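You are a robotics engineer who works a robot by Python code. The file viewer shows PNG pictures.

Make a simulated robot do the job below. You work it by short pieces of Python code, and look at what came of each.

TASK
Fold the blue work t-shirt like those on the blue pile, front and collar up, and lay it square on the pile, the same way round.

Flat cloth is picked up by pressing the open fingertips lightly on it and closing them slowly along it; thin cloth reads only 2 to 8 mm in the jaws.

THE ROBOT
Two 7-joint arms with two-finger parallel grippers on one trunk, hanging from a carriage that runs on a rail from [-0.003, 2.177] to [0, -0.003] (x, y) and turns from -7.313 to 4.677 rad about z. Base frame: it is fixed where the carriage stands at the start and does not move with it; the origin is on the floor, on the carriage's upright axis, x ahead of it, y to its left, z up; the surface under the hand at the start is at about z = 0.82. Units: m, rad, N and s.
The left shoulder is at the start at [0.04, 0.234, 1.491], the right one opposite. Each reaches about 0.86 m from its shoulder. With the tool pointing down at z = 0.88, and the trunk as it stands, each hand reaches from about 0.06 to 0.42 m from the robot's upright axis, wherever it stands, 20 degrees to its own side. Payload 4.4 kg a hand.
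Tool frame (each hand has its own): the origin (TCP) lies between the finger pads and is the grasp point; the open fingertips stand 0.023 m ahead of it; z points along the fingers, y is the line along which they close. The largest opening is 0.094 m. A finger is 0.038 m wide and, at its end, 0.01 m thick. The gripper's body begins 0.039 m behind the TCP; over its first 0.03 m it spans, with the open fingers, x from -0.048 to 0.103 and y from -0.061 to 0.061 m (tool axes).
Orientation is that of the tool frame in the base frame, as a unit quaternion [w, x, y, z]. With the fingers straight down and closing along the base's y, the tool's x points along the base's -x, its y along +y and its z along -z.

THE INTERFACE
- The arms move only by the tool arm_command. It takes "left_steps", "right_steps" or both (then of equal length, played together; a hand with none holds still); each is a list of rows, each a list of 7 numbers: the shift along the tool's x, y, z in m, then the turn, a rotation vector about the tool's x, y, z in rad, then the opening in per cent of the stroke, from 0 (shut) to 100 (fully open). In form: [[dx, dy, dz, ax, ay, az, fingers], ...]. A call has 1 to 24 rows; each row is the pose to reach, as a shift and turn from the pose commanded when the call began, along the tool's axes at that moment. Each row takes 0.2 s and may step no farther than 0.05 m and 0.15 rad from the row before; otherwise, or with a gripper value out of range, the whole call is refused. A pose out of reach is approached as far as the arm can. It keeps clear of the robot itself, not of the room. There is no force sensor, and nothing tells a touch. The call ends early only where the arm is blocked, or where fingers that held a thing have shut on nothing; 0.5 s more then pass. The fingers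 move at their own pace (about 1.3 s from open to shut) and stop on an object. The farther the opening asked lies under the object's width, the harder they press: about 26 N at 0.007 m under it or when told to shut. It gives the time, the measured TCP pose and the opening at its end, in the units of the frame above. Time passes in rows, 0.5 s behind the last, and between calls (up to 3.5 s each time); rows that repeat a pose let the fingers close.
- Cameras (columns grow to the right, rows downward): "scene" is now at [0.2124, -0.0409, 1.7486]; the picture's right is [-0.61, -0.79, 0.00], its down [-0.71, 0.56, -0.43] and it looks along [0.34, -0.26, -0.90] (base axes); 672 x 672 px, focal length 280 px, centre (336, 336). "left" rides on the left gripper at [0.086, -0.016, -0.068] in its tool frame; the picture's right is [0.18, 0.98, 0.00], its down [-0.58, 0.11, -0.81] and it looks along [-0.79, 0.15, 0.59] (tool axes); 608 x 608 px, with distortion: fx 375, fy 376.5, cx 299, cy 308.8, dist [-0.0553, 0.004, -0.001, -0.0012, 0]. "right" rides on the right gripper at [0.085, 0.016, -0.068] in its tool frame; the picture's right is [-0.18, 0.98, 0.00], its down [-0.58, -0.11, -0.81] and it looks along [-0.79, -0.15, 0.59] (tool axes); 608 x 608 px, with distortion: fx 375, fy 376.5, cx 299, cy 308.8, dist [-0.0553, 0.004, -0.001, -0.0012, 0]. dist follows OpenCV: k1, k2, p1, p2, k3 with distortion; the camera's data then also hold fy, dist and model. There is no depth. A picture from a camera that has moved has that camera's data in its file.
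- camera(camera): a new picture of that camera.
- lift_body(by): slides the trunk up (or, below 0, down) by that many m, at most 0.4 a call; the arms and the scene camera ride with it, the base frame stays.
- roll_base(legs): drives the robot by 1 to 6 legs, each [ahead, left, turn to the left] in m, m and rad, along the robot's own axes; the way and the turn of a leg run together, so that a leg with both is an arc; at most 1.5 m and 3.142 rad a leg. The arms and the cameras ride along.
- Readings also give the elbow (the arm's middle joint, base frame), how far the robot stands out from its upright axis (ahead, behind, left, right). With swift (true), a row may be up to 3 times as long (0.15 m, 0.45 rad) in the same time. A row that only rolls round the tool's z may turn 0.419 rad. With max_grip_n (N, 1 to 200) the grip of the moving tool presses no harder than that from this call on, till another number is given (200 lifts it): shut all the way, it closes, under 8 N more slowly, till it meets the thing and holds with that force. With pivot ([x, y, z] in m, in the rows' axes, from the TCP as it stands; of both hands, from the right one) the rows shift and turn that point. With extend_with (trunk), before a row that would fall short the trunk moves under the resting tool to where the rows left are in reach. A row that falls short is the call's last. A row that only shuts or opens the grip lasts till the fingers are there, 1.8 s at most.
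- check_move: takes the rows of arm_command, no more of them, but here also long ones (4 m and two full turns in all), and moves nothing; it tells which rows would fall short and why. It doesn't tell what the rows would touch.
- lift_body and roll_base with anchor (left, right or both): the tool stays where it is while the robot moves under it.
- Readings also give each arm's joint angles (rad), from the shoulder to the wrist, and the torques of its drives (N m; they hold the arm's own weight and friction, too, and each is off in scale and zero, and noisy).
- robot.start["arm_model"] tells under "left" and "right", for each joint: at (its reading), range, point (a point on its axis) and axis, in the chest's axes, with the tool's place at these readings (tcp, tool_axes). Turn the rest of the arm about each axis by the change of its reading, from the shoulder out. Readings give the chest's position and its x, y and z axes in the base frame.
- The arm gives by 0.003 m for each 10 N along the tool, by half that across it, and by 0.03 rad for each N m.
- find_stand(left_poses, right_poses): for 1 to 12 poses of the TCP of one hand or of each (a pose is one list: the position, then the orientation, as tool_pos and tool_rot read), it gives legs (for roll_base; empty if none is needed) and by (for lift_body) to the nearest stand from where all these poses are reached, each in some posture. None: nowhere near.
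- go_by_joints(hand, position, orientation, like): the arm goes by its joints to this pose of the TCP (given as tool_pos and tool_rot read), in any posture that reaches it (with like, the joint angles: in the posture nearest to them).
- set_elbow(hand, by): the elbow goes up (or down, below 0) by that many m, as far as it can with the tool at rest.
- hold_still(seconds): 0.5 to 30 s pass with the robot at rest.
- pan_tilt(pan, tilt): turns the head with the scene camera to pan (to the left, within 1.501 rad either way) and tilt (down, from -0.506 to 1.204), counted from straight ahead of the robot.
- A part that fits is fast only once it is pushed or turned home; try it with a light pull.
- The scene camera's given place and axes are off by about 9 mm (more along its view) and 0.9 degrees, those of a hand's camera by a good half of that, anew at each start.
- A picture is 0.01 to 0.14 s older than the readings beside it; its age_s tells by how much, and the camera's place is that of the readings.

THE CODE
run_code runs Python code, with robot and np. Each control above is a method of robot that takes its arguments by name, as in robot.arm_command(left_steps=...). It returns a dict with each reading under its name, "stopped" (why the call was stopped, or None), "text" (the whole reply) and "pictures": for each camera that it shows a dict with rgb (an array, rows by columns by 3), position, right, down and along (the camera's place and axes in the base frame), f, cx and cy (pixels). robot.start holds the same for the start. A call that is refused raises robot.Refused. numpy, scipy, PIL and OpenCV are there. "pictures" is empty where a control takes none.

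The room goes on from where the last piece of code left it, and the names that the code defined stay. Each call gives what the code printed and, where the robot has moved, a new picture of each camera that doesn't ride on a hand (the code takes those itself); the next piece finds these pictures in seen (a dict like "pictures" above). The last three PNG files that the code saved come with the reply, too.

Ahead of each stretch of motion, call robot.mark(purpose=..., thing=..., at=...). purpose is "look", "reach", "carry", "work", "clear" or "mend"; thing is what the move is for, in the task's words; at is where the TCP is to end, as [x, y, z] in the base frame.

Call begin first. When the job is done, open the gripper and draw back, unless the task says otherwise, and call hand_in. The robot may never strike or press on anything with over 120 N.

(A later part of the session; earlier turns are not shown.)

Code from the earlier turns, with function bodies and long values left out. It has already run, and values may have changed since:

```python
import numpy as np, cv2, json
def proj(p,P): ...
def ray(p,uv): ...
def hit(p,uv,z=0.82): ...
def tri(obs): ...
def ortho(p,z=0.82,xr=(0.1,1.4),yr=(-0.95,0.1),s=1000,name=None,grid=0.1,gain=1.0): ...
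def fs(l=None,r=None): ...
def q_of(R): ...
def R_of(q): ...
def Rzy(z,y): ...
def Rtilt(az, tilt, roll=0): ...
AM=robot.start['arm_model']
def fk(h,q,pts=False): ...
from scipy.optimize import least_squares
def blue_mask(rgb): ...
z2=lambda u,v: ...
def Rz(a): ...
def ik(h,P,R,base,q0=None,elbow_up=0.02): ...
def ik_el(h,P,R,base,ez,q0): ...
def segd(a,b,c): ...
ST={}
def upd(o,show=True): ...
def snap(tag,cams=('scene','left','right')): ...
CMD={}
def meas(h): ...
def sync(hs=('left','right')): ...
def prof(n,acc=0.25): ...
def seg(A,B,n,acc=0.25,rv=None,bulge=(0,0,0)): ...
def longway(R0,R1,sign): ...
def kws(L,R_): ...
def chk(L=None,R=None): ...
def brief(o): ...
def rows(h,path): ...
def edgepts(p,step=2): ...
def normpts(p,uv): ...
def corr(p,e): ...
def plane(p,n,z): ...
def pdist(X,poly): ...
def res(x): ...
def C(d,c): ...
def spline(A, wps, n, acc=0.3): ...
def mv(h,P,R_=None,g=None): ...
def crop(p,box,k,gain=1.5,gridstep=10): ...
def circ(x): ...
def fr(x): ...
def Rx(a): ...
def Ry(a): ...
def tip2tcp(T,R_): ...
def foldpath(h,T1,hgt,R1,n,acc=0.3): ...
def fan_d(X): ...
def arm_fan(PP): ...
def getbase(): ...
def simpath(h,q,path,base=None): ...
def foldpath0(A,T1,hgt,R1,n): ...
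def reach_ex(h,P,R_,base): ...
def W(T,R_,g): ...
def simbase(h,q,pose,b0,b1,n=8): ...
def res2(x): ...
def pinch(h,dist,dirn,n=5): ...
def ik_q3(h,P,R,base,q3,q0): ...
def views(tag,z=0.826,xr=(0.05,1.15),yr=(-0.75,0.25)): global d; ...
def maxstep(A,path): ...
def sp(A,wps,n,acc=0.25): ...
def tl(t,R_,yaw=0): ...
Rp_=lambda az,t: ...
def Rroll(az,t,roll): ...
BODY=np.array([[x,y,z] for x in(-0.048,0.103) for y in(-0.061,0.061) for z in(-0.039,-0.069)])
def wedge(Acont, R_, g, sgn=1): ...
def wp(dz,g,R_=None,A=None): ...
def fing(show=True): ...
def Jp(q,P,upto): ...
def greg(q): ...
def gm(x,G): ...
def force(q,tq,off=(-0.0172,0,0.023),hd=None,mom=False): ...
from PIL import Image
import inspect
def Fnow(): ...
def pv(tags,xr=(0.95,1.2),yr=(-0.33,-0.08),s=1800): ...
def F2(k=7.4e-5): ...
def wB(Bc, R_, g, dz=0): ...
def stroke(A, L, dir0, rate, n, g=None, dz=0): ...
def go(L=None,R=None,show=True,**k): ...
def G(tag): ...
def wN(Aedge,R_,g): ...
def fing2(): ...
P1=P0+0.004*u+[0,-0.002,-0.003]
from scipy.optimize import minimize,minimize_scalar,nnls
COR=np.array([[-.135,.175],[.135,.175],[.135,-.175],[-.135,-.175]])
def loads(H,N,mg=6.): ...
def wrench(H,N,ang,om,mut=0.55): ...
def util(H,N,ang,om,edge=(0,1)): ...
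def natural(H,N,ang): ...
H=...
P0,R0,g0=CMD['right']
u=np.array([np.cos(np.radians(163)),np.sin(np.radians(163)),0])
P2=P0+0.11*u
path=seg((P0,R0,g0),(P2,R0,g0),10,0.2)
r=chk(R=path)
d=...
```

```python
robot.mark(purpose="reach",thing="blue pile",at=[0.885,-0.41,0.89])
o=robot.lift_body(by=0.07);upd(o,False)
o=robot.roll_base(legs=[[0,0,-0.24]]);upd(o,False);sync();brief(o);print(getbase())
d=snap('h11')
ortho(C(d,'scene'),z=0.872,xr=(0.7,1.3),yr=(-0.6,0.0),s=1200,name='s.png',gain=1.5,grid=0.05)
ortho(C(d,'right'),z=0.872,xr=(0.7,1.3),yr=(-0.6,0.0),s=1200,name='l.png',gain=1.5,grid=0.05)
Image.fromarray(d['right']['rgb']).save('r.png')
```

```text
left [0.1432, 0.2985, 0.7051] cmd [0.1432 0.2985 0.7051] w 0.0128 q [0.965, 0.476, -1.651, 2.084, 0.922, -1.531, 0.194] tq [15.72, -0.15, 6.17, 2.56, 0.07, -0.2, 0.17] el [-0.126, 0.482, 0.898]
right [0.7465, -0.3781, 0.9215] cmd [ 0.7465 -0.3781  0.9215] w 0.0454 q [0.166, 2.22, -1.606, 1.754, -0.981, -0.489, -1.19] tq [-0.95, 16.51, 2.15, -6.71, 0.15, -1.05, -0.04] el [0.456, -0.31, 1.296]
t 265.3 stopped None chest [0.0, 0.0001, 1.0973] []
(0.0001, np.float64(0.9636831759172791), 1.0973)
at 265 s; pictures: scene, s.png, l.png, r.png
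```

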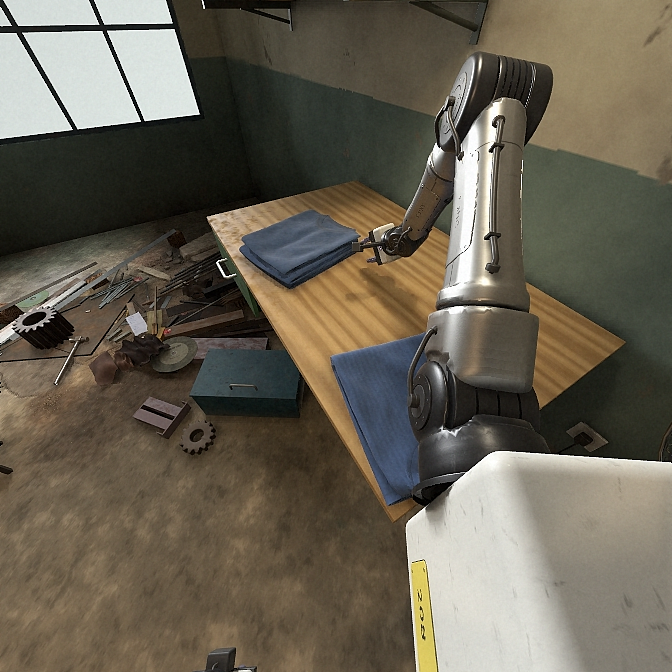

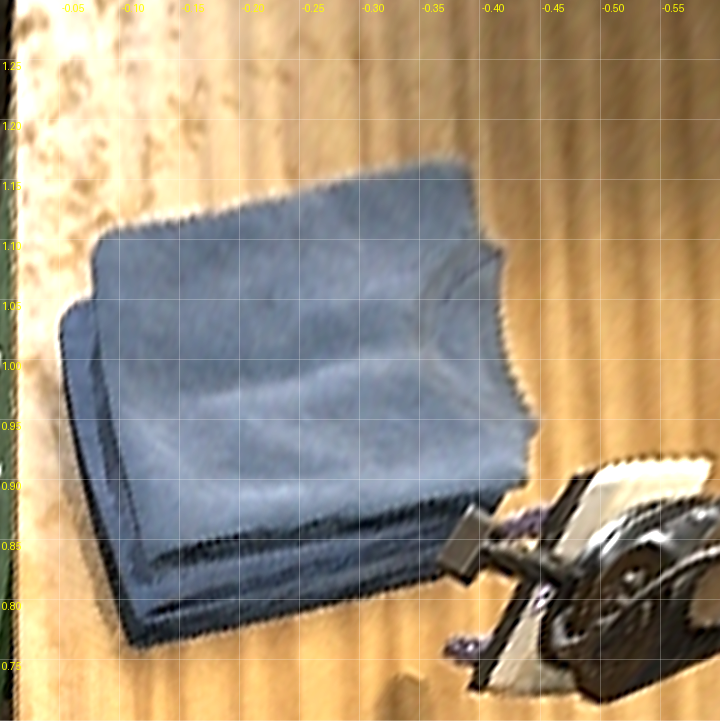

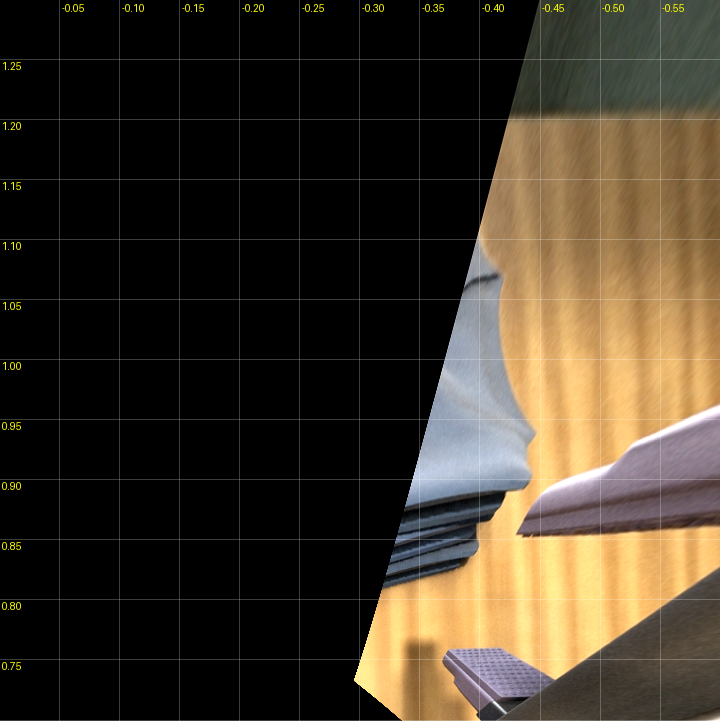

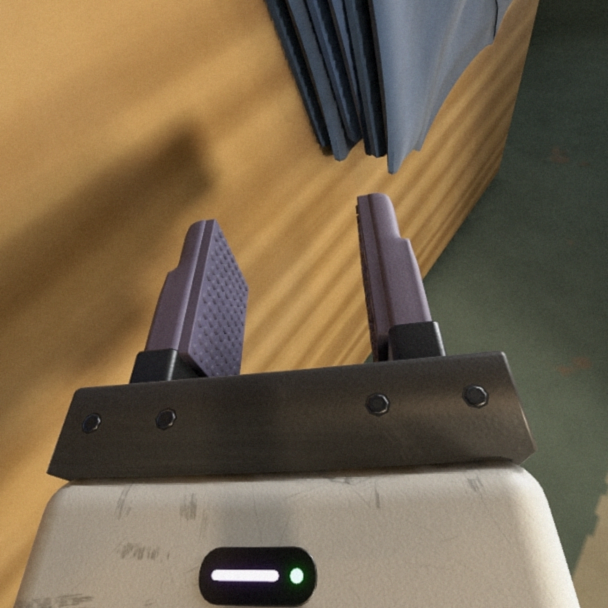

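```python
yaw=12.0;n_=np.array([np.cos(np.radians(yaw)),np.sin(np.radians(yaw)),0]);e_=np.array([-n_[1],n_[0],0])
RN=Rroll(yaw,52,-90);g=0.046;Ap=np.array([0.902,-0.385,0.876])
A0=CMD['right']
w2=wN(Ap-0.03*n_+[0,0,0.022],RN,g);w3=wN(Ap+[0,0,0.004],RN,g);w4=wN(Ap-0.005*n_+[0,0,-0.016],RN,g)
path=sp(A0,[w2,w3],6)+seg(w3,w4,2,0)
def towpath(A,L,dir0,dir1,om0,om1,n,g=0.048,acc=0.2):
    P,R_,g_=A;off=R_@[0,g/2,0.023];Hh=P+off;out=[];th=0;s=np.r_[0,prof(n,acc)]
    for i in range(n):
        ds=L*(s[i+1]-s[i]);m=(s[i+1]+s[i])/2;a=np.radians(dir0+(dir1-dir0)*m);Hh=Hh+[ds*np.cos(a),ds*np.sin(a),0];th+=(om0+(om1-om0)*m)*ds
        out.append((Hh-Rz(th)@off,Rz(th)@R_,g_))
    return out
p2=towpath(w4,0.14,186,180,-2.3,-2.6,12)
r=chk(R=path+p2)
if 'every row' in r['text']:
    robot.mark(purpose="reach",thing="blue pile",at=[float(x) for x in w4[0]])
    o=go(R=path);print(F2());fing2();d=snap('press11')
    if not o['bad']:
        robot.mark(purpose="carry",thing="blue pile",at=[float(x) for x in p2[-1][0]])
        o=go(R=p2);print(F2());fing2();d=snap('tow3')
        Image.fromarray(np.hstack([G('press11')['right']['rgb'],d['right']['rgb']])).save('r.png')
        ortho(C(d,'scene'),z=0.872,xr=(0.6,1.2),yr=(-0.6,0.0),s=1200,name='s.png',gain=1.5,grid=0.05)
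```

```text
CHECK every row is in reach
left [0.1448, 0.2979, 0.7049] cmd [0.1432 0.2985 0.7051] w 0.0128 q [0.965, 0.476, -1.653, 2.082, 0.92, -1.529, 0.194] tq [14.56, -0.37, 6.24, 1.75, 0.07, -0.16, 0.26] el [-0.126, 0.482, 0.898]
right [0.8683, -0.3945, 0.8686] cmd [ 0.8655 -0.3928  0.856 ] w 0.048 q [0.182, 1.862, -1.534, 1.107, -1.756, -0.461, -0.517] tq [-2.1, 9.08, -1.02, -1.81, -0.8, 2.83, 0.01] el [0.51, -0.322, 1.174]
t 267.2 stopped None chest [0.0011, -0.0003, 1.0978] ["right joints allow a turn about the tool's z of: [3.491, -3.142]"]
Fx -13.9 Fy(mast) 10.2 Fy(tq) 9.3 N 31.5
A [ 0.9003 -0.3876  0.8742] B [ 0.8725 -0.3937  0.8356] g 0.048 tool x [-0.21   0.978 -0.002] z [ 0.787  0.168 -0.594]
left [0.1477, 0.2967, 0.7051] cmd [0.1432 0.2985 0.7051] w 0.0128 q [0.965, 0.476, -1.651, 2.084, 0.922, -1.531, 0.194] tq [16.55, -0.67, 6.74, 2.19, 0.22, -0.21, 0.28] el [-0.126, 0.482, 0.898]
right [0.7345, -0.3918, 0.8674] cmd [ 0.7254 -0.3889  0.856 ] w 0.0496 q [0.11, 2.101, -1.625, 1.775, -0.642, -0.634, -1.389] tq [-2.65, 7.19, -2.62, 6.04, -0.59, 4.61, -0.19] el [0.482, -0.311, 1.259]
t 270.0 stopped None chest [0.0033, -0.0011, 1.0973] ["right joints allow a turn about the tool's z of: [6.283, -2.443]"]
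Fx 9.5 Fy(mast) 2.4 Fy(tq) -0.5 N 27.8
A [ 0.7674 -0.3962  0.874 ] B [ 0.7386 -0.3921  0.8338] g 0.0496 tool x [0.133 0.991 0.007] z [ 0.804 -0.103 -0.586]
at 270 s; pictures: scene, r.png, s.png
```

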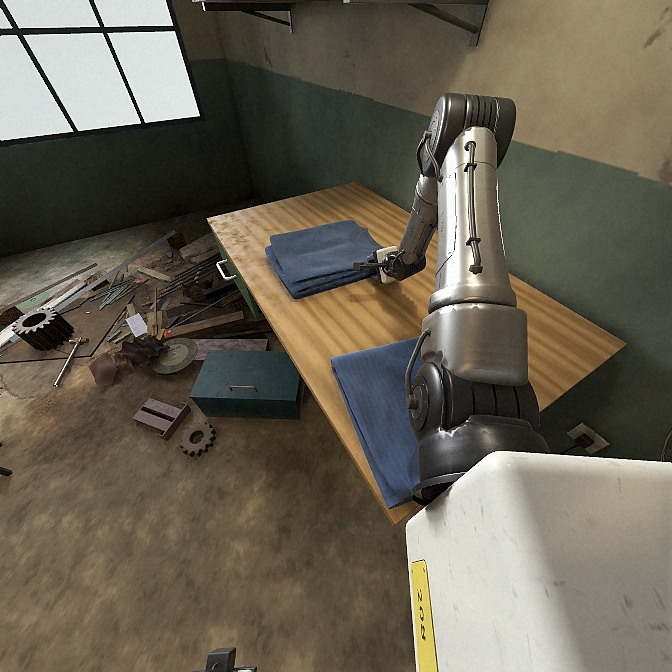

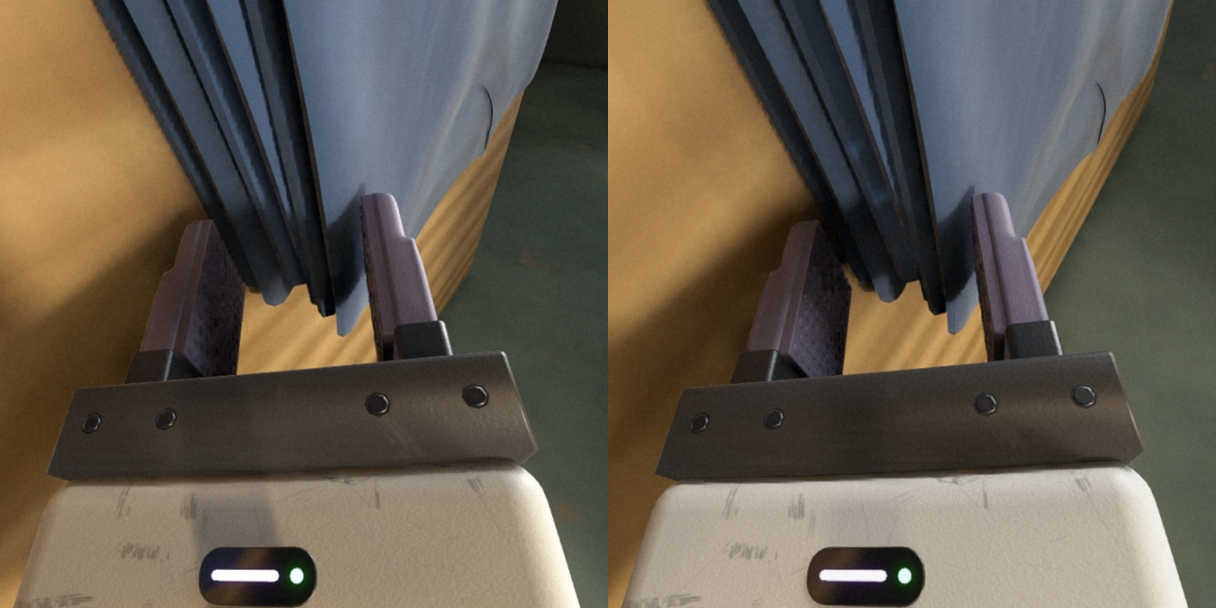

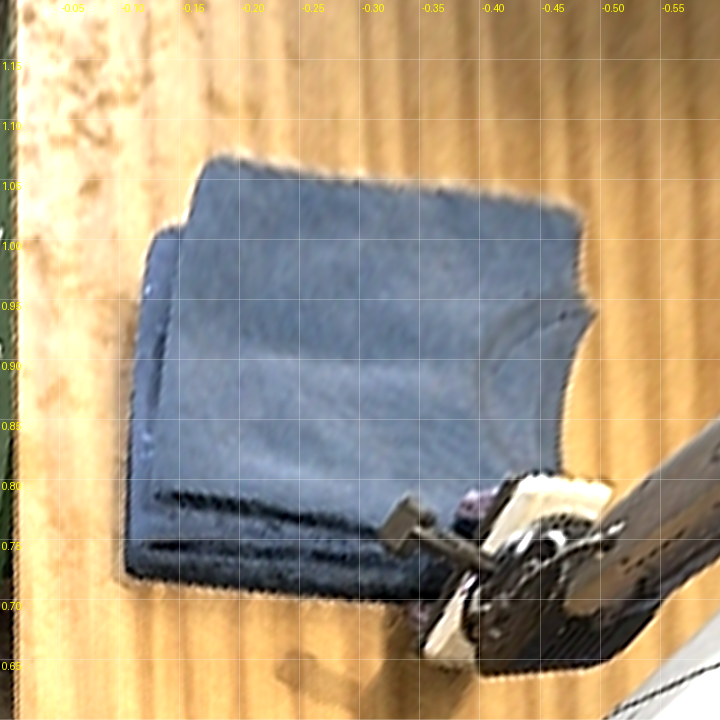

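```python
ims=[]
for t in ('out5','low5','h11'):
    ims.append(np.array(ortho(C(G(t),'scene'),z=0.832,xr=(0.05,0.65),yr=(-0.45,0.05),s=1200,gain=1.5,grid=0.05).convert('RGB')))
Image.fromarray(np.hstack(ims)).save('s2.png')
def two_reach(hd,cz,az,tilt,ylat,half=0.085,by=0.):
    # farthest distance along an axis of azimuth az (passing ylat left of the origin) for the midpoint of the fingertips
    n=np.array([np.cos(az),np.sin(az),0]);e=np.array([-n[1],n[0],0]);R_=Rp_(np.degrees(az),tilt);best=9
    for h,sg in(('left',1),('right',-1)):
        ss=np.arange(0.5,1.0,0.002);ok=[s for s in ss if reach_ex(h,s*n+(ylat+sg*half)*e+[0,0,0.89]-0.023*R_[:,2],R_,(by,hd,cz))<=0.695]
        best=min(best,max(ok) if ok else 0)
    return best
for cz in(1.05,1.1,1.15,1.2,1.25,1.3):
    row=[]
    for hd in(0,-5,-9,-13,-17,-21):
        S=Rz(np.radians(hd))@[0.04,-0.234,0]+[0,0,cz]
        row.append('%d: fan %.3f inline %.3f sq %.3f'%(hd,np.min(fan_d(S[None])),two_reach(np.radians(hd),cz,np.radians(-13),45,-0.114),two_reach(np.radians(hd),cz,0,45,-0.175)))
    print(cz,' | '.join(row))
```

```text
1.05 0: fan 0.173 inline 0.758 sq 0.784 | -5: fan 0.163 inline 0.778 sq 0.806 | -9: fan 0.156 inline 0.796 sq 0.824 | -13: fan 0.151 inline 0.812 sq 0.810 | -17: fan 0.147 inline 0.830 sq 0.794 | -21: fan 0.144 inline 0.830 sq 0.778
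1.1 0: fan 0.178 inline 0.754 sq 0.780 | -5: fan 0.167 inline 0.774 sq 0.802 | -9: fan 0.159 inline 0.790 sq 0.820 | -13: fan 0.154 inline 0.808 sq 0.806 | -17: fan 0.149 inline 0.826 sq 0.790 | -21: fan 0.146 inline 0.826 sq 0.774
1.15 0: fan 0.191 inline 0.746 sq 0.770 | -5: fan 0.177 inline 0.766 sq 0.794 | -9: fan 0.169 inline 0.782 sq 0.812 | -13: fan 0.162 inline 0.800 sq 0.798 | -17: fan 0.157 inline 0.818 sq 0.782 | -21: fan 0.154 inline 0.818 sq 0.766
1.2 0: fan 0.216 inline 0.732 sq 0.758 | -5: fan 0.206 inline 0.754 sq 0.780 | -9: fan 0.200 inline 0.770 sq 0.800 | -13: fan 0.193 inline 0.788 sq 0.788 | -17: fan 0.185 inline 0.806 sq 0.770 | -21: fan 0.180 inline 0.808 sq 0.754
1.25 0: fan 0.225 inline 0.716 sq 0.740 | -5: fan 0.214 inline 0.736 sq 0.764 | -9: fan 0.207 inline 0.754 sq 0.782 | -13: fan 0.202 inline 0.770 sq 0.772 | -17: fan 0.197 inline 0.788 sq 0.756 | -21: fan 0.194 inline 0.792 sq 0.738
1.3 0: fan 0.243 inline 0.694 sq 0.718 | -5: fan 0.232 inline 0.714 sq 0.740 | -9: fan 0.225 inline 0.732 sq 0.760 | -13: fan 0.219 inline 0.750 sq 0.752 | -17: fan 0.215 inline 0.768 sq 0.736 | -21: fan 0.212 inline 0.772 sq 0.720
at 270 s; pictures: s2.png
```

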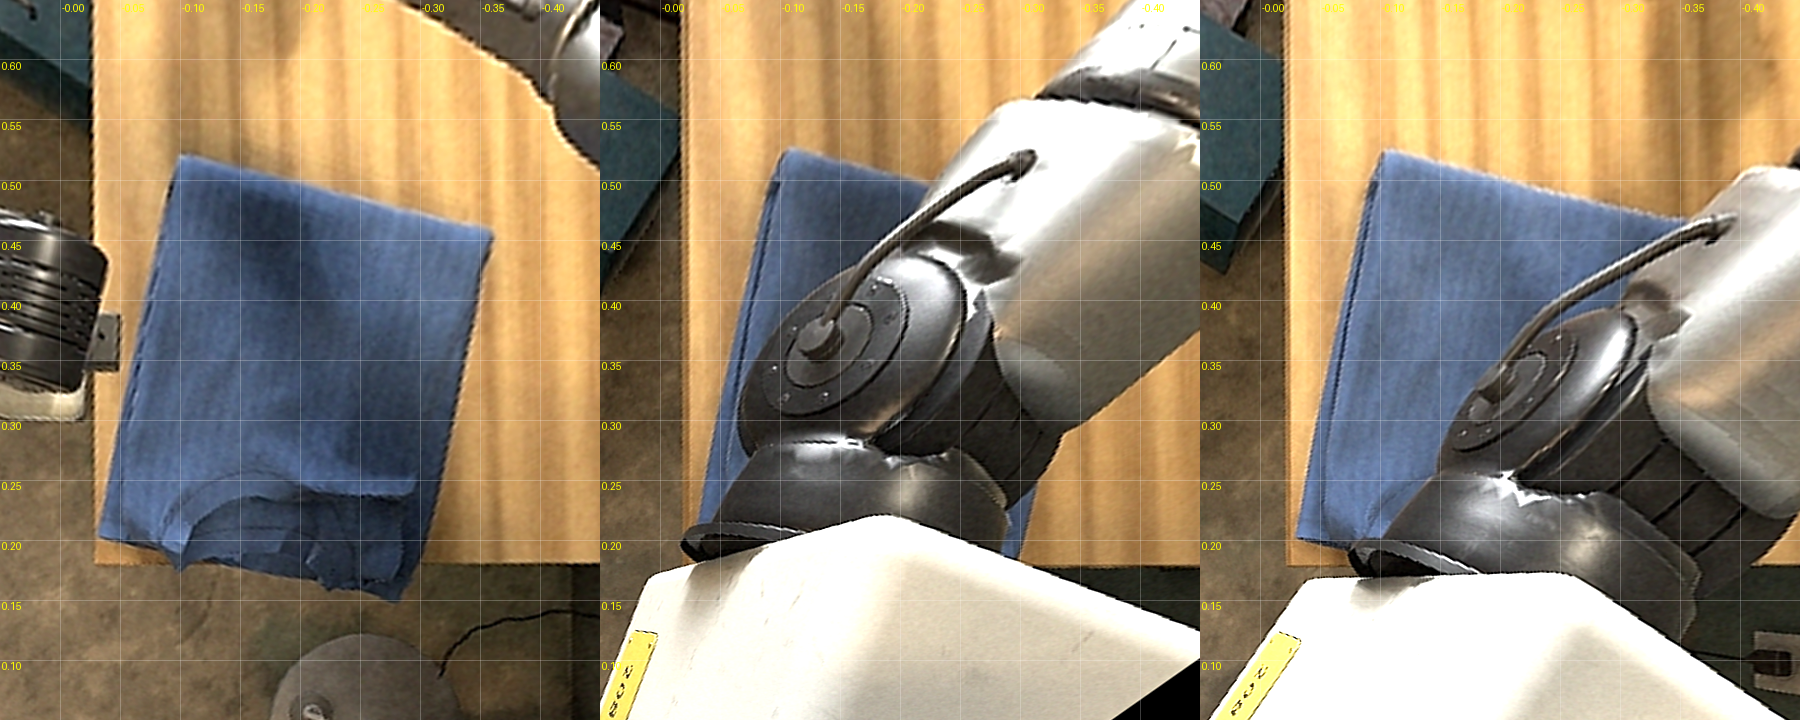

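```python
def R2(a): return np.array([[np.cos(a),-np.sin(a)],[np.sin(a),np.cos(a)]])
Hl=np.array([-0.117,-0.108]);PIV=np.array([-0.135,0.165])
P_,Rw=meas('right');Hm=(P_+Rw@[0,ST['right_grip_width']/2,0.023])[:2];y0=np.arctan2(-Rw[0,0],Rw[1,0]);print(Hm,np.degrees(y0))
c0=Hm-R2(y0)@Hl
AX=np.radians(-13.3);nA=np.array([np.cos(AX),np.sin(AX)]);eA=np.array([-nA[1],nA[0]])
cT=0.731*nA-0.114*eA;yT=AX-np.pi/2
def plan(x,N=60):
    y1,L,a=x;st=[];piv=c0+R2(y0)@PIV
    for y in np.linspace(y0,y1,N)[1:]: st.append((piv-R2(y)@PIV,y))
    c,y=st[-1];Hh=c+R2(y)@Hl;om=natural(Hl,27,a-y)*0.7
    for i in range(N):
        Hh=Hh+L/N*np.array([np.cos(a),np.sin(a)]);y+=om*L/N;st.append((Hh-R2(y)@Hl,y))
    piv=st[-1][0]+R2(y)@PIV
    for yy in np.linspace(y,yT,N)[1:]: st.append((piv-R2(yy)@PIV,yy))
    return st
y1=np.radians(-52)
s=least_squares(lambda z:plan([y1,z[0],z[1]])[-1][0]-cT,[0.1,-0.55]);print(s.x,s.fun)
st=plan([y1,*s.x])
BOX=np.array([[-.14,.167],[.14,.167],[.14,-.18],[-.14,-.18]])
for c,y in st[::12]+[st[-1]]:
    cs=c+BOX@R2(y).T;print(np.round(c,3),round(np.degrees(y),1),'gap',round((cs@nA).min()-0.528,3),'ymax',round(cs[:,1].max(),3),'H',np.round(c+R2(y)@Hl,3))
```

```text
[ 0.76737174 -0.39624464] -7.614801295392659
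[ 0.16262265 -0.64740144] [5.37955458e-10 2.84877399e-10]
[ 0.895 -0.306] -8.4 gap 0.26 ymax -0.121 H [ 0.764 -0.396]
[ 0.865 -0.321] -17.4 gap 0.235 ymax -0.12 H [ 0.721 -0.389]
[ 0.833 -0.331] -26.4 gap 0.182 ymax -0.119 H [ 0.68  -0.376]
[ 0.8   -0.336] -35.4 gap 0.13 ymax -0.119 H [ 0.642 -0.356]
[ 0.766 -0.336] -44.5 gap 0.082 ymax -0.118 H [ 0.607 -0.331]
[ 0.743 -0.333] -51.6 gap 0.051 ymax -0.12 H [ 0.586 -0.309]
[ 0.77  -0.347] -49.4 gap 0.082 ymax -0.132 H [ 0.612 -0.328]
[ 0.797 -0.361] -47.2 gap 0.114 ymax -0.144 H [ 0.638 -0.348]
[ 0.823 -0.374] -45.0 gap 0.145 ymax -0.157 H [ 0.664 -0.368]
[ 0.849 -0.388] -42.8 gap 0.177 ymax -0.17 H [ 0.69  -0.387]
[ 0.863 -0.398] -43.1 gap 0.192 ymax -0.181 H [ 0.703 -0.397]
[ 0.816 -0.39 ] -55.8 gap 0.131 ymax -0.18 H [ 0.661 -0.354]
[ 0.773 -0.372] -68.4 gap 0.082 ymax -0.18 H [ 0.63  -0.303]
[ 0.735 -0.345] -81.1 gap 0.047 ymax -0.18 H [ 0.61  -0.246]
[ 0.703 -0.309] -93.8 gap 0.027 ymax -0.158 H [ 0.603 -0.186]
[ 0.685 -0.279] -103.3 gap 0.023 ymax -0.101 H [ 0.607 -0.14 ]
at 270 s; pictures: none, as the robot has not moved
```

```python
def rotpath(A,piv,dth,n,acc=0.2,shift=(0,0)):
    P,R_,g_=A;pv3=np.r_[piv,0];return [(pv3+Rz(dth*s)@(P-pv3)+np.r_[shift,0]*s,Rz(dth*s)@R_,g_) for s in prof(n,acc)]
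piv=c0+R2(y0)@PIV
pa=rotpath(CMD['right'],piv,np.radians(-54)-y0,15)
pivT=cT+R2(yT)@PIV;print(piv,pivT)
pb=seg(pa[-1],(pa[-1][0]+np.r_[pivT-piv,0],pa[-1][1],pa[-1][2]),8,0.2)
pc=rotpath(pb[-1],pivT,yT-np.radians(-54),15)
r=chk(R=pa[1::2]+[pa[-1]]+pb[1::2]+pc[1::2]+[pc[-1]])
robot.mark(purpose="carry",thing="blue pile",at=[float(x) for x in pa[-1][0]])
o=go(R=pa);print(F2());fing2();d=snap('tow4')
Image.fromarray(np.hstack([G('tow3')['right']['rgb'],d['right']['rgb']])).save('r.png')
ortho(C(d,'scene'),z=0.872,xr=(0.4,1.0),yr=(-0.6,0.0),s=1200,name='s.png',gain=1.5,grid=0.05)
```

```text
[ 0.78570637 -0.12326691] [ 0.87679931 -0.18568781]
CHECK every row is in reach
left [0.144, 0.2986, 0.7051] cmd [0.1432 0.2985 0.7051] w 0.0128 q [0.967, 0.478, -1.651, 2.086, 0.922, -1.532, 0.195] tq [15.81, -0.56, 6.33, 1.63, 0.28, -0.29, 0.32] el [-0.126, 0.482, 0.897]
right [0.5535, -0.262, 0.8595] cmd [ 0.5518 -0.2628  0.856 ] w 0.0438 q [-0.136, 2.129, -1.103, 2.443, 0.642, -1.304, -1.62] tq [3.8, 10.23, 0.99, 0.75, -0.13, 0.8, -0.01] el [0.51, -0.26, 1.268]
t 273.4 stopped None chest [0.0006, 0.0002, 1.0965] ["right joints allow a turn about the tool's z of: [6.109, -2.094]"]
Fx -4.0 Fy(mast) 7.5 Fy(tq) 1.6 N 16.6
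A [ 0.5722 -0.2875  0.8627] B [ 0.5563 -0.2658  0.8281] g 0.0438 tool x [ 0.806  0.593 -0.   ] z [ 0.468 -0.637 -0.613]
at 273 s; pictures: scene, r.png, s.png
```

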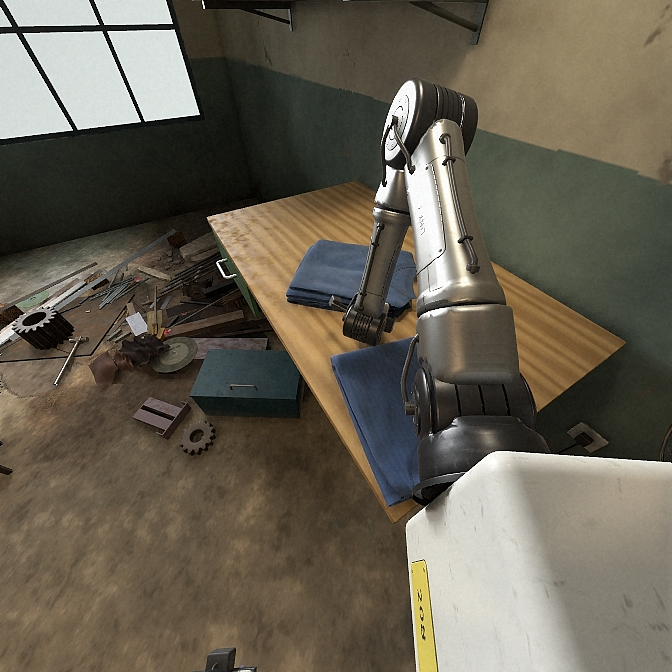

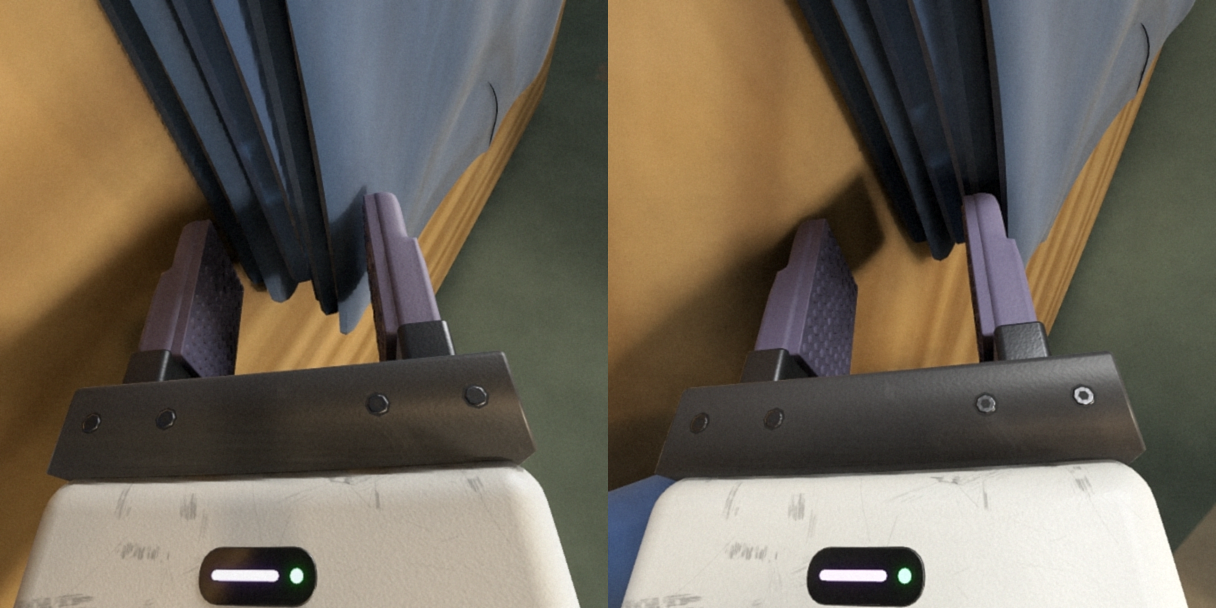

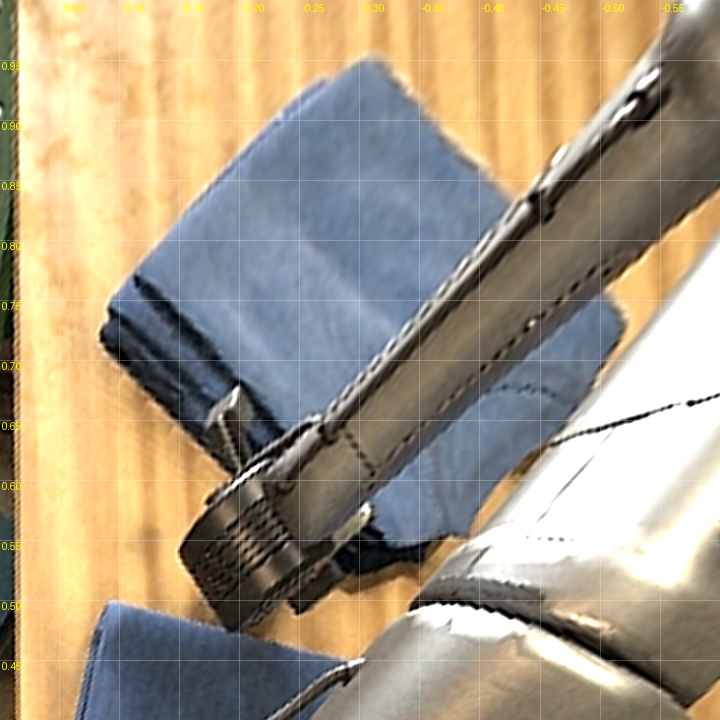

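```python
A0=CMD['right']
yaw=-47.;n_=np.array([np.cos(np.radians(yaw)),np.sin(np.radians(yaw)),0]);e_=np.array([-n_[1],n_[0],0])
NL=np.array([0.772,-0.113,0.85]);cp=NL-0.04*e_
RP=Rroll(yaw,48,-90)
def wP(pt,R_,g=0.): return (np.array(pt)-R_@np.array([0,0.01,0.023]),R_,g)   # shut tips, upper edge at pt
w1=(A0[0]-0.022*n_+0.02*e_+[0,0,0.022],A0[1],25.);w2=wP(cp-0.03*n_-0.03*e_+[0,0,0.012],RP);w3=wP(cp-0.012*n_+[0,0,0.005],RP)
w4=wP(cp+0.036*n_+[0,0,0.005],Rroll(yaw-7,48,-90))
path=sp(A0,[w1,w2,w3],8)+seg(w3,w4,5,0.2)
r=chk(R=path)
if 'every row' in r['text']:
    robot.mark(purpose="work",thing="blue pile",at=[float(x) for x in w4[0]])
    o=go(R=path);print(F2());d=snap('push6')
    Image.fromarray(d['right']['rgb']).save('r.png')
    ortho(C(d,'scene'),z=0.872,xr=(0.4,1.0),yr=(-0.6,0.0),s=1200,name='s.png',gain=1.5,grid=0.05)
```

```text
CHECK every row is in reach
left [0.1436, 0.2981, 0.705] cmd [0.1432 0.2985 0.7051] w 0.0128 q [0.965, 0.476, -1.651, 2.084, 0.92, -1.531, 0.194] tq [15.95, -0.74, 6.09, 2.19, 0.13, -0.29, 0.28] el [-0.126, 0.482, 0.898]
right [0.7534, -0.1472, 0.8641] cmd [ 0.7533 -0.1474  0.863 ] w 0.0 q [-0.293, 1.859, -0.375, 1.801, 1.005, -1.395, -2.316] tq [9.96, 14.37, 5.12, -2.48, -0.58, -0.72, 0.02] el [0.544, -0.263, 1.18]
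t 276.7 stopped None chest [0.0003, -0.0001, 1.0976] ["right joints allow a turn about the tool's z of: [5.411, -0.873]"]
Fx -3.5 Fy(mast) 3.6 Fy(tq) 2.0 N 5.5
at 277 s; pictures: scene, r.png, s.png
```

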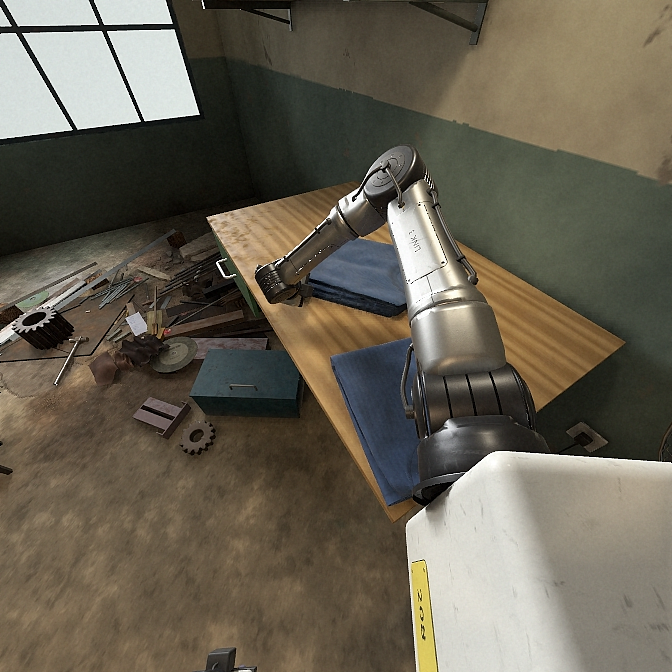

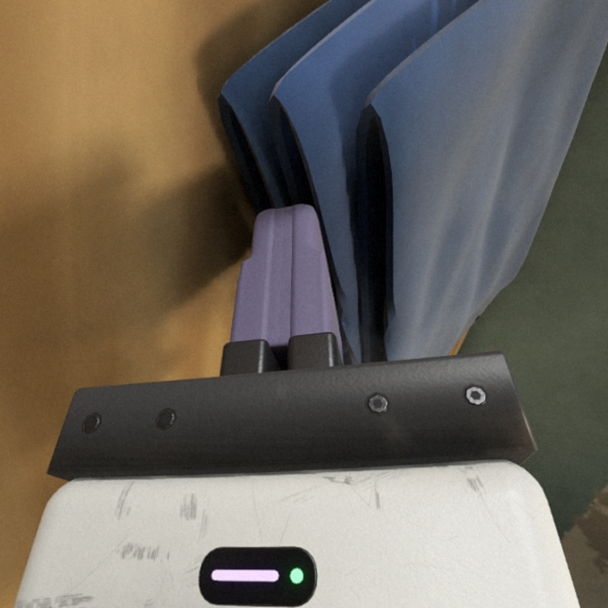

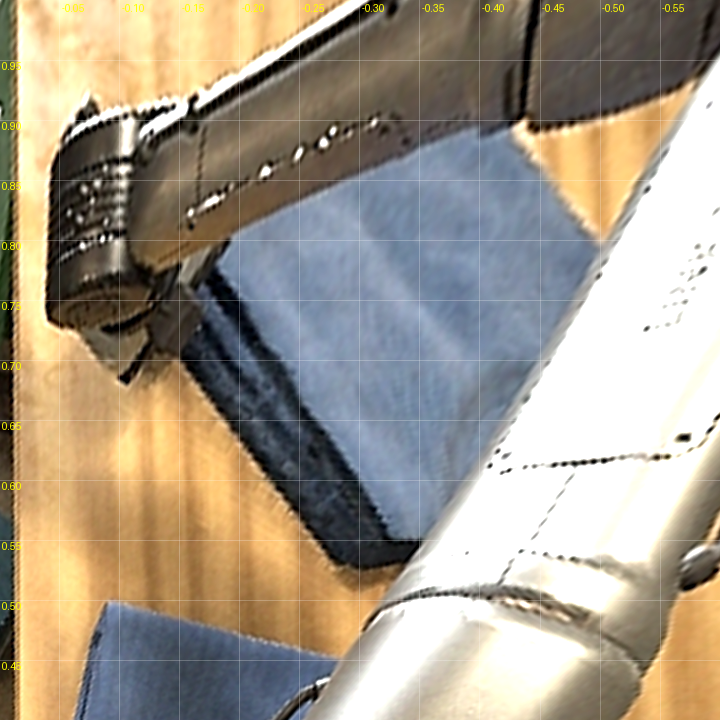

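```python
A0=CMD['right']
yaw=-56.;yr_=np.radians(yaw);c0=np.array([0.759,-0.349]);n_=np.array([np.cos(yr_),np.sin(yr_),0]);e_=np.array([-n_[1],n_[0],0])
def W2(tip,R_,g=0.): return (np.array(tip,float)-0.023*R_[:,2],R_,g)
def pusher(c,y,loc,tilt,z=0.845): return W2(np.r_[c+R2(y)@np.array(loc),z],Rroll(np.degrees(y),tilt,-90))
w1=(A0[0]-0.018*n_+[0,0,0.05],Rroll(-55,40,-90),0.)
w2=W2(np.r_[c0+R2(yr_)@[0.02,-0.02],0.93],Rroll(yaw,22,-90))
w3=pusher(c0,yr_,(0.172,-0.115),9,0.90);w4=pusher(c0,yr_,(0.174,-0.115),8)
path=sp(A0,[w1,w2,w3,w4],12)
Pv=np.array([0.802,-0.229]);dth=np.radians(-28)
p2=[]
for s_ in prof(10,0.2):
    a=dth*s_;p2.append(pusher(Pv+R2(a)@(c0-Pv),yr_+a,(0.174-0.016*min(1,3*s_),-0.115),8*(1-min(1,2*s_))))
print(len(path),[round(reach_ex('right',p[0],p[1],getbase()),3) for p in path[-4:]+p2[:2]])
r=chk(R=path[1::2]+[path[-1]]+p2)
if 'every row' in r['text']:
    robot.mark(purpose="reach",thing="blue pile",at=[float(x) for x in w4[0]])
    o=go(R=path)
    if not o['bad']:
        robot.mark(purpose="work",thing="blue pile",at=[float(x) for x in p2[-1][0]])
        o=go(R=p2)
    d=snap('push7')
    ortho(C(d,'right'),z=0.872,xr=(0.4,1.0),yr=(-0.6,0.0),s=1200,name='l.png',gain=1.5,grid=0.05)
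    ortho(C(d,'scene'),z=0.872,xr=(0.4,1.0),yr=(-0.6,0.0),s=1200,name='s.png',gain=1.5,grid=0.05)
```

```text
20 [np.float64(0.686), np.float64(0.688), np.float64(0.69), np.float64(0.691), np.float64(0.687), np.float64(0.674)]
CHECK right hand would fall short: row 5, 6, 7, 8, 9, 10, 11, 12, 13, 14, 15, 16, 17, 18, 19, 20, 21 (row 5: joint 7 at its end (1 is at the shoulder); short by 0.025 m and 0.017 rad; another posture of the arm reaches the last pose; with extend_with the robot looks for a place from which the rows are in reach)
at 277 s; pictures: scene
```

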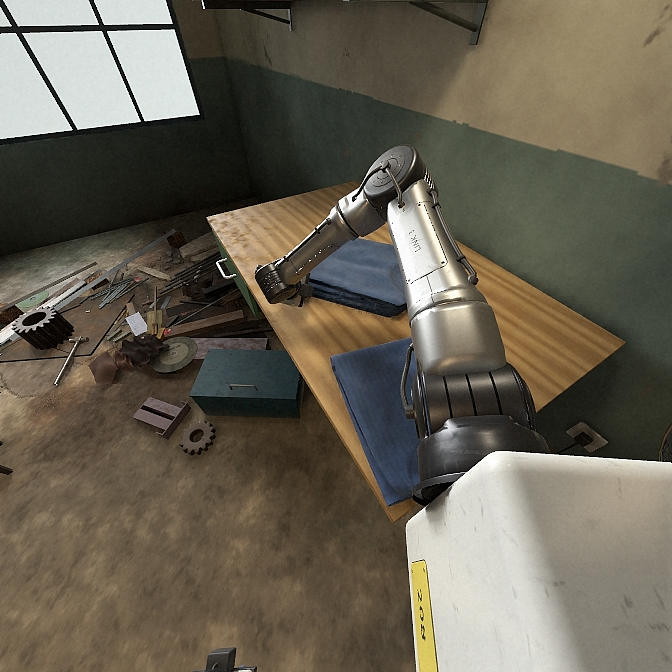

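```python
def pusher(c,y,loc,tilt,z=0.845,roll=0): return W2(np.r_[c+R2(y)@np.array(loc),z],Rroll(np.degrees(y),tilt,roll))
w1=(A0[0]-0.018*n_+[0,0,0.05],Rroll(-55,42,-78),0.)
w2=W2(np.r_[c0+R2(yr_)@[0.02,-0.02],0.935],Rroll(yaw,24,-35))
w3=pusher(c0,yr_,(0.174,-0.115),10,0.90);w4=pusher(c0,yr_,(0.176,-0.115),9)
path=sp(A0,[w1,w2,w3,w4],12)
p2=[]
for s_ in prof(10,0.2):
    a=dth*s_;p2.append(pusher(Pv+R2(a)@(c0-Pv),yr_+a,(0.176-0.015*min(1,3*s_),-0.115),9*(1-min(1,2*s_))))
print(len(path),[round(reach_ex('right',p[0],p[1],getbase()),3) for p in path[-4:]+p2[:2]])
r=chk(R=path[1::2]+[path[-1]]+p2)
if 'every row' in r['text']:
    robot.mark(purpose="reach",thing="blue pile",at=[float(x) for x in w4[0]])
    o=go(R=path)
    if not o['bad']:
        robot.mark(purpose="work",thing="blue pile",at=[float(x) for x in p2[-1][0]])
        o=go(R=p2)
    d=snap('push7')
    ortho(C(d,'right'),z=0.872,xr=(0.4,1.0),yr=(-0.6,0.0),s=1200,name='l.png',gain=1.5,grid=0.05)
    ortho(C(d,'scene'),z=0.872,xr=(0.4,1.0),yr=(-0.6,0.0),s=1200,name='s.png',gain=1.5,grid=0.05)
```

```text
23 [np.float64(0.685), np.float64(0.688), np.float64(0.689), np.float64(0.69), np.float64(0.686), np.float64(0.674)]
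CHECK every row is in reach
left [0.1435, 0.2978, 0.7049] cmd [0.1432 0.2985 0.7051] w 0.0128 q [0.965, 0.476, -1.653, 2.084, 0.92, -1.531, 0.194] tq [15.49, -0.13, 6.28, 2.26, 0.09, -0.22, 0.23] el [-0.126, 0.482, 0.898]
right [0.7604, -0.5571, 0.8683] cmd [ 0.7601 -0.5562  0.8677] w 0.0 q [1.185, 1.847, -2.049, 0.579, 2.29, -1.098, -2.599] tq [-5.18, 8.29, 3.68, -8.1, -0.3, 0.27, -0.08] el [0.475, -0.373, 1.113]
t 282.0 stopped None chest [0.0001, -0.0003, 1.0976] ["right joints allow a turn about the tool's z of: [5.76, -0.349]"]
left [0.1437, 0.2972, 0.7049] cmd [0.1432 0.2985 0.7051] w 0.0128 q [0.965, 0.476, -1.651, 2.084, 0.922, -1.531, 0.194] tq [15.71, -0.52, 5.66, 2.27, 0.11, -0.37, 0.19] el [-0.126, 0.482, 0.898]
right [0.6112, -0.4876, 0.8692] cmd [ 0.6102 -0.4869  0.868 ] w 0.0 q [0.826, 2.274, -1.888, 1.499, 2.307, -0.81, -1.883] tq [-8.29, 11.12, 4.65, -5.97, -0.04, -0.31, -0.11] el [0.37, -0.413, 1.239]
t 284.4 stopped None chest [0.0003, -0.0007, 1.0972] ["right joints allow a turn about the tool's z of: [5.236, -1.222]"]
at 284 s; pictures: scene, l.png, s.png
```

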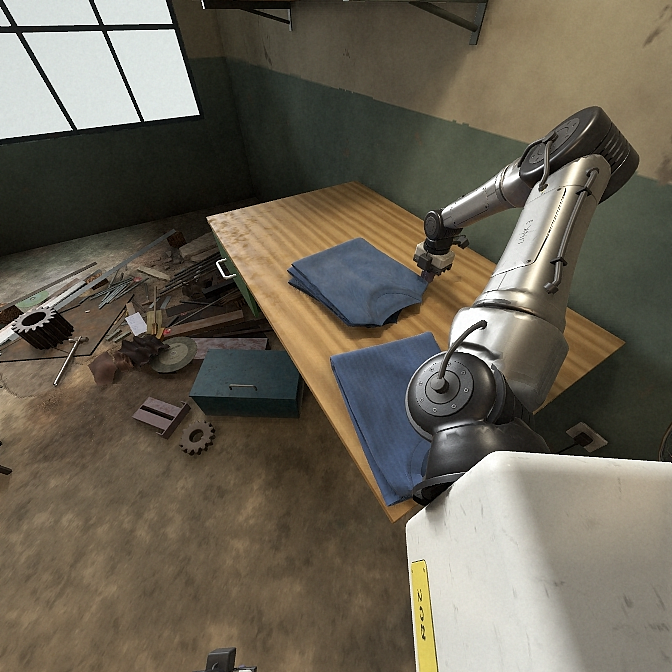

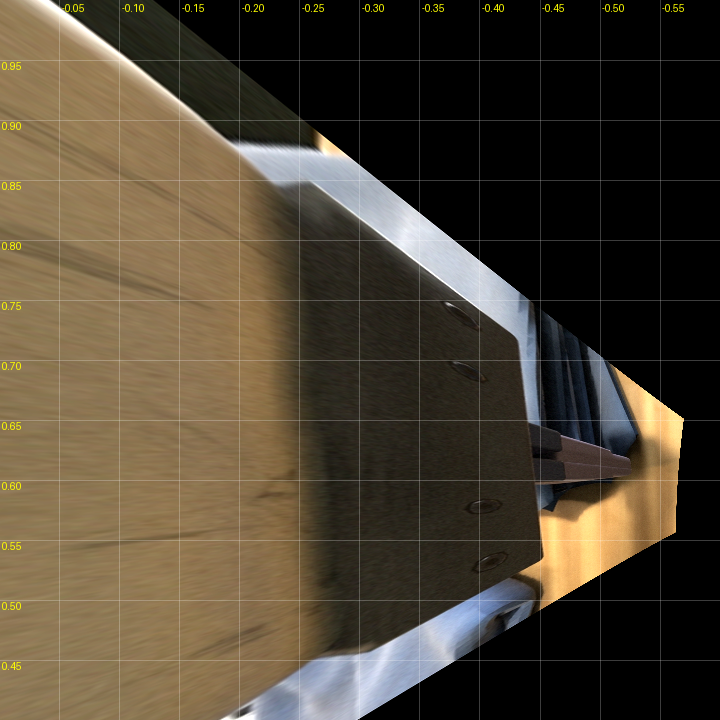

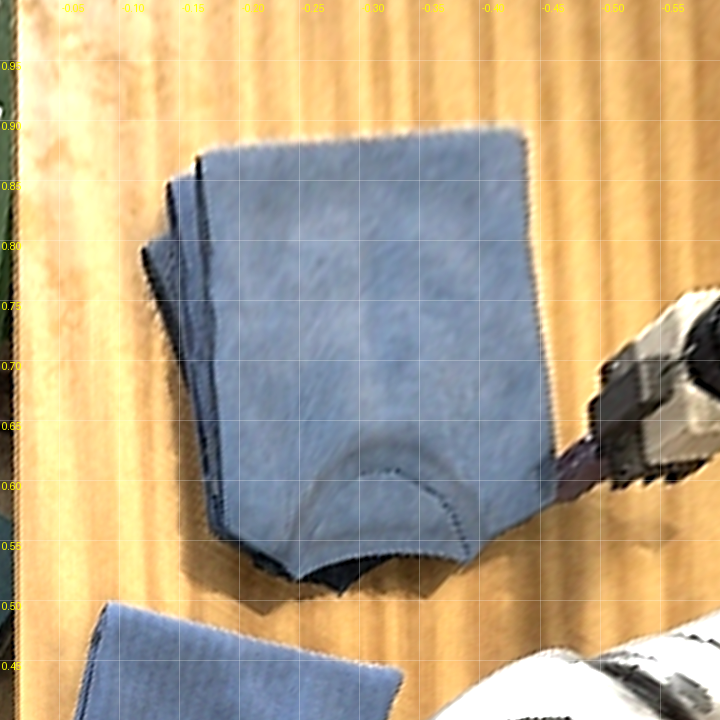

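```python
c0=np.array([0.726,-0.314]);yr_=np.radians(-86);c1=np.array([0.711,-0.286]);dth=np.radians(-17.3)
A0=CMD['right'];loc=R2(-yr_)@(A0[0][:2]-c0);print(loc)
p2=[]
for s_ in prof(7,0.25):
    y_=yr_+dth*s_;c_=c0+(c1-c0)*s_+np.array([-0.001,-0.001])*4*s_*(1-s_)
    p2.append((np.r_[c_+R2(y_)@loc,A0[0][2]],Rz(dth*s_)@A0[1],0.))
nn=np.r_[R2(yr_+dth)@[1,0],0]
wup=(p2[-1][0]+0.03*nn+[0,0,0.13],p2[-1][1],30.)
p3=sp(p2[-1],[(p2[-1][0]+0.015*nn+[0,0,0.02],p2[-1][1],5.),wup],5)
r=chk(R=p2+p3)
if 'every row' in r['text']:
    robot.mark(purpose="work",thing="blue pile",at=[float(x) for x in p2[-1][0]])
    o=go(R=p2)
    robot.mark(purpose="clear",thing="blue pile",at=[float(x) for x in wup[0]])
    o=go(R=p3)
    d=snap('push8')
    ortho(C(d,'right'),z=0.872,xr=(0.4,1.0),yr=(-0.6,0.0),s=1200,name='l.png',gain=1.5,grid=0.05)
    ortho(C(d,'scene'),z=0.872,xr=(0.4,1.0),yr=(-0.6,0.0),s=1200,name='s.png',gain=1.5,grid=0.05)
print(AM['right']['at'],AM['left']['at'])
```

```text
[ 0.16440316 -0.12762334]
CHECK right hand would fall short: row 12 (row 12: joint 2, 5 at its end (1 is at the shoulder); short by 0.009 m and 0.0 rad; another posture of the arm reaches the last pose; with extend_with the robot looks for a place from which the rows are in reach)
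[0.42429, 1.24163, -0.74368, 1.91515, 1.18333, -1.40482, 0.56077] [0.79901, 0.04957, -1.25716, 1.46922, 0.77178, -1.68826, 1.24233]
at 284 s; pictures: scene
```

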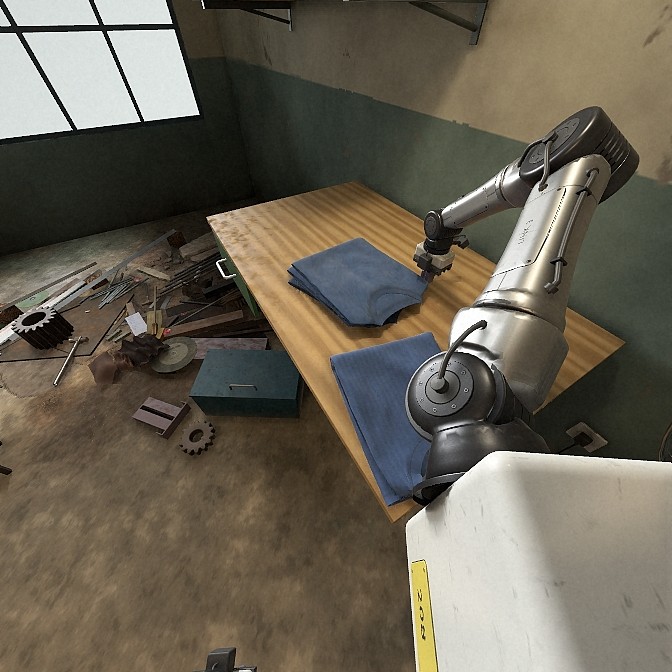

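```python
p3=[(p2[-1][0]+0.012*nn+[0,0,0.003],p2[-1][1],0.)]
robot.mark(purpose="work",thing="blue pile",at=[float(x) for x in p2[-1][0]])
o=go(R=p2+p3)
d=snap('push8')
ortho(C(d,'right'),z=0.872,xr=(0.4,1.0),yr=(-0.6,0.0),s=1200,name='l.png',gain=1.5,grid=0.05)
ortho(C(d,'scene'),z=0.872,xr=(0.4,1.0),yr=(-0.6,0.0),s=1200,name='s.png',gain=1.5,grid=0.05)
```

```text
left [0.1436, 0.298, 0.705] cmd [0.1432 0.2985 0.7051] w 0.0128 q [0.965, 0.476, -1.651, 2.084, 0.922, -1.531, 0.195] tq [16.07, -0.21, 6.12, 1.9, 0.17, -0.25, 0.18] el [-0.126, 0.482, 0.897]
right [0.5469, -0.429, 0.8721] cmd [ 0.5462 -0.4283  0.871 ] w 0.0 q [0.611, 2.384, -1.862, 1.861, 2.325, -0.564, -1.477] tq [-8.63, 12.47, 3.99, -4.22, -0.28, 0.15, -0.04] el [0.358, -0.385, 1.298]
t 286.6 stopped None chest [0.0002, -0.0001, 1.0969] ["right joints allow a turn about the tool's z of: [4.887, -1.745]"]
at 287 s; pictures: scene, l.png, s.png
```

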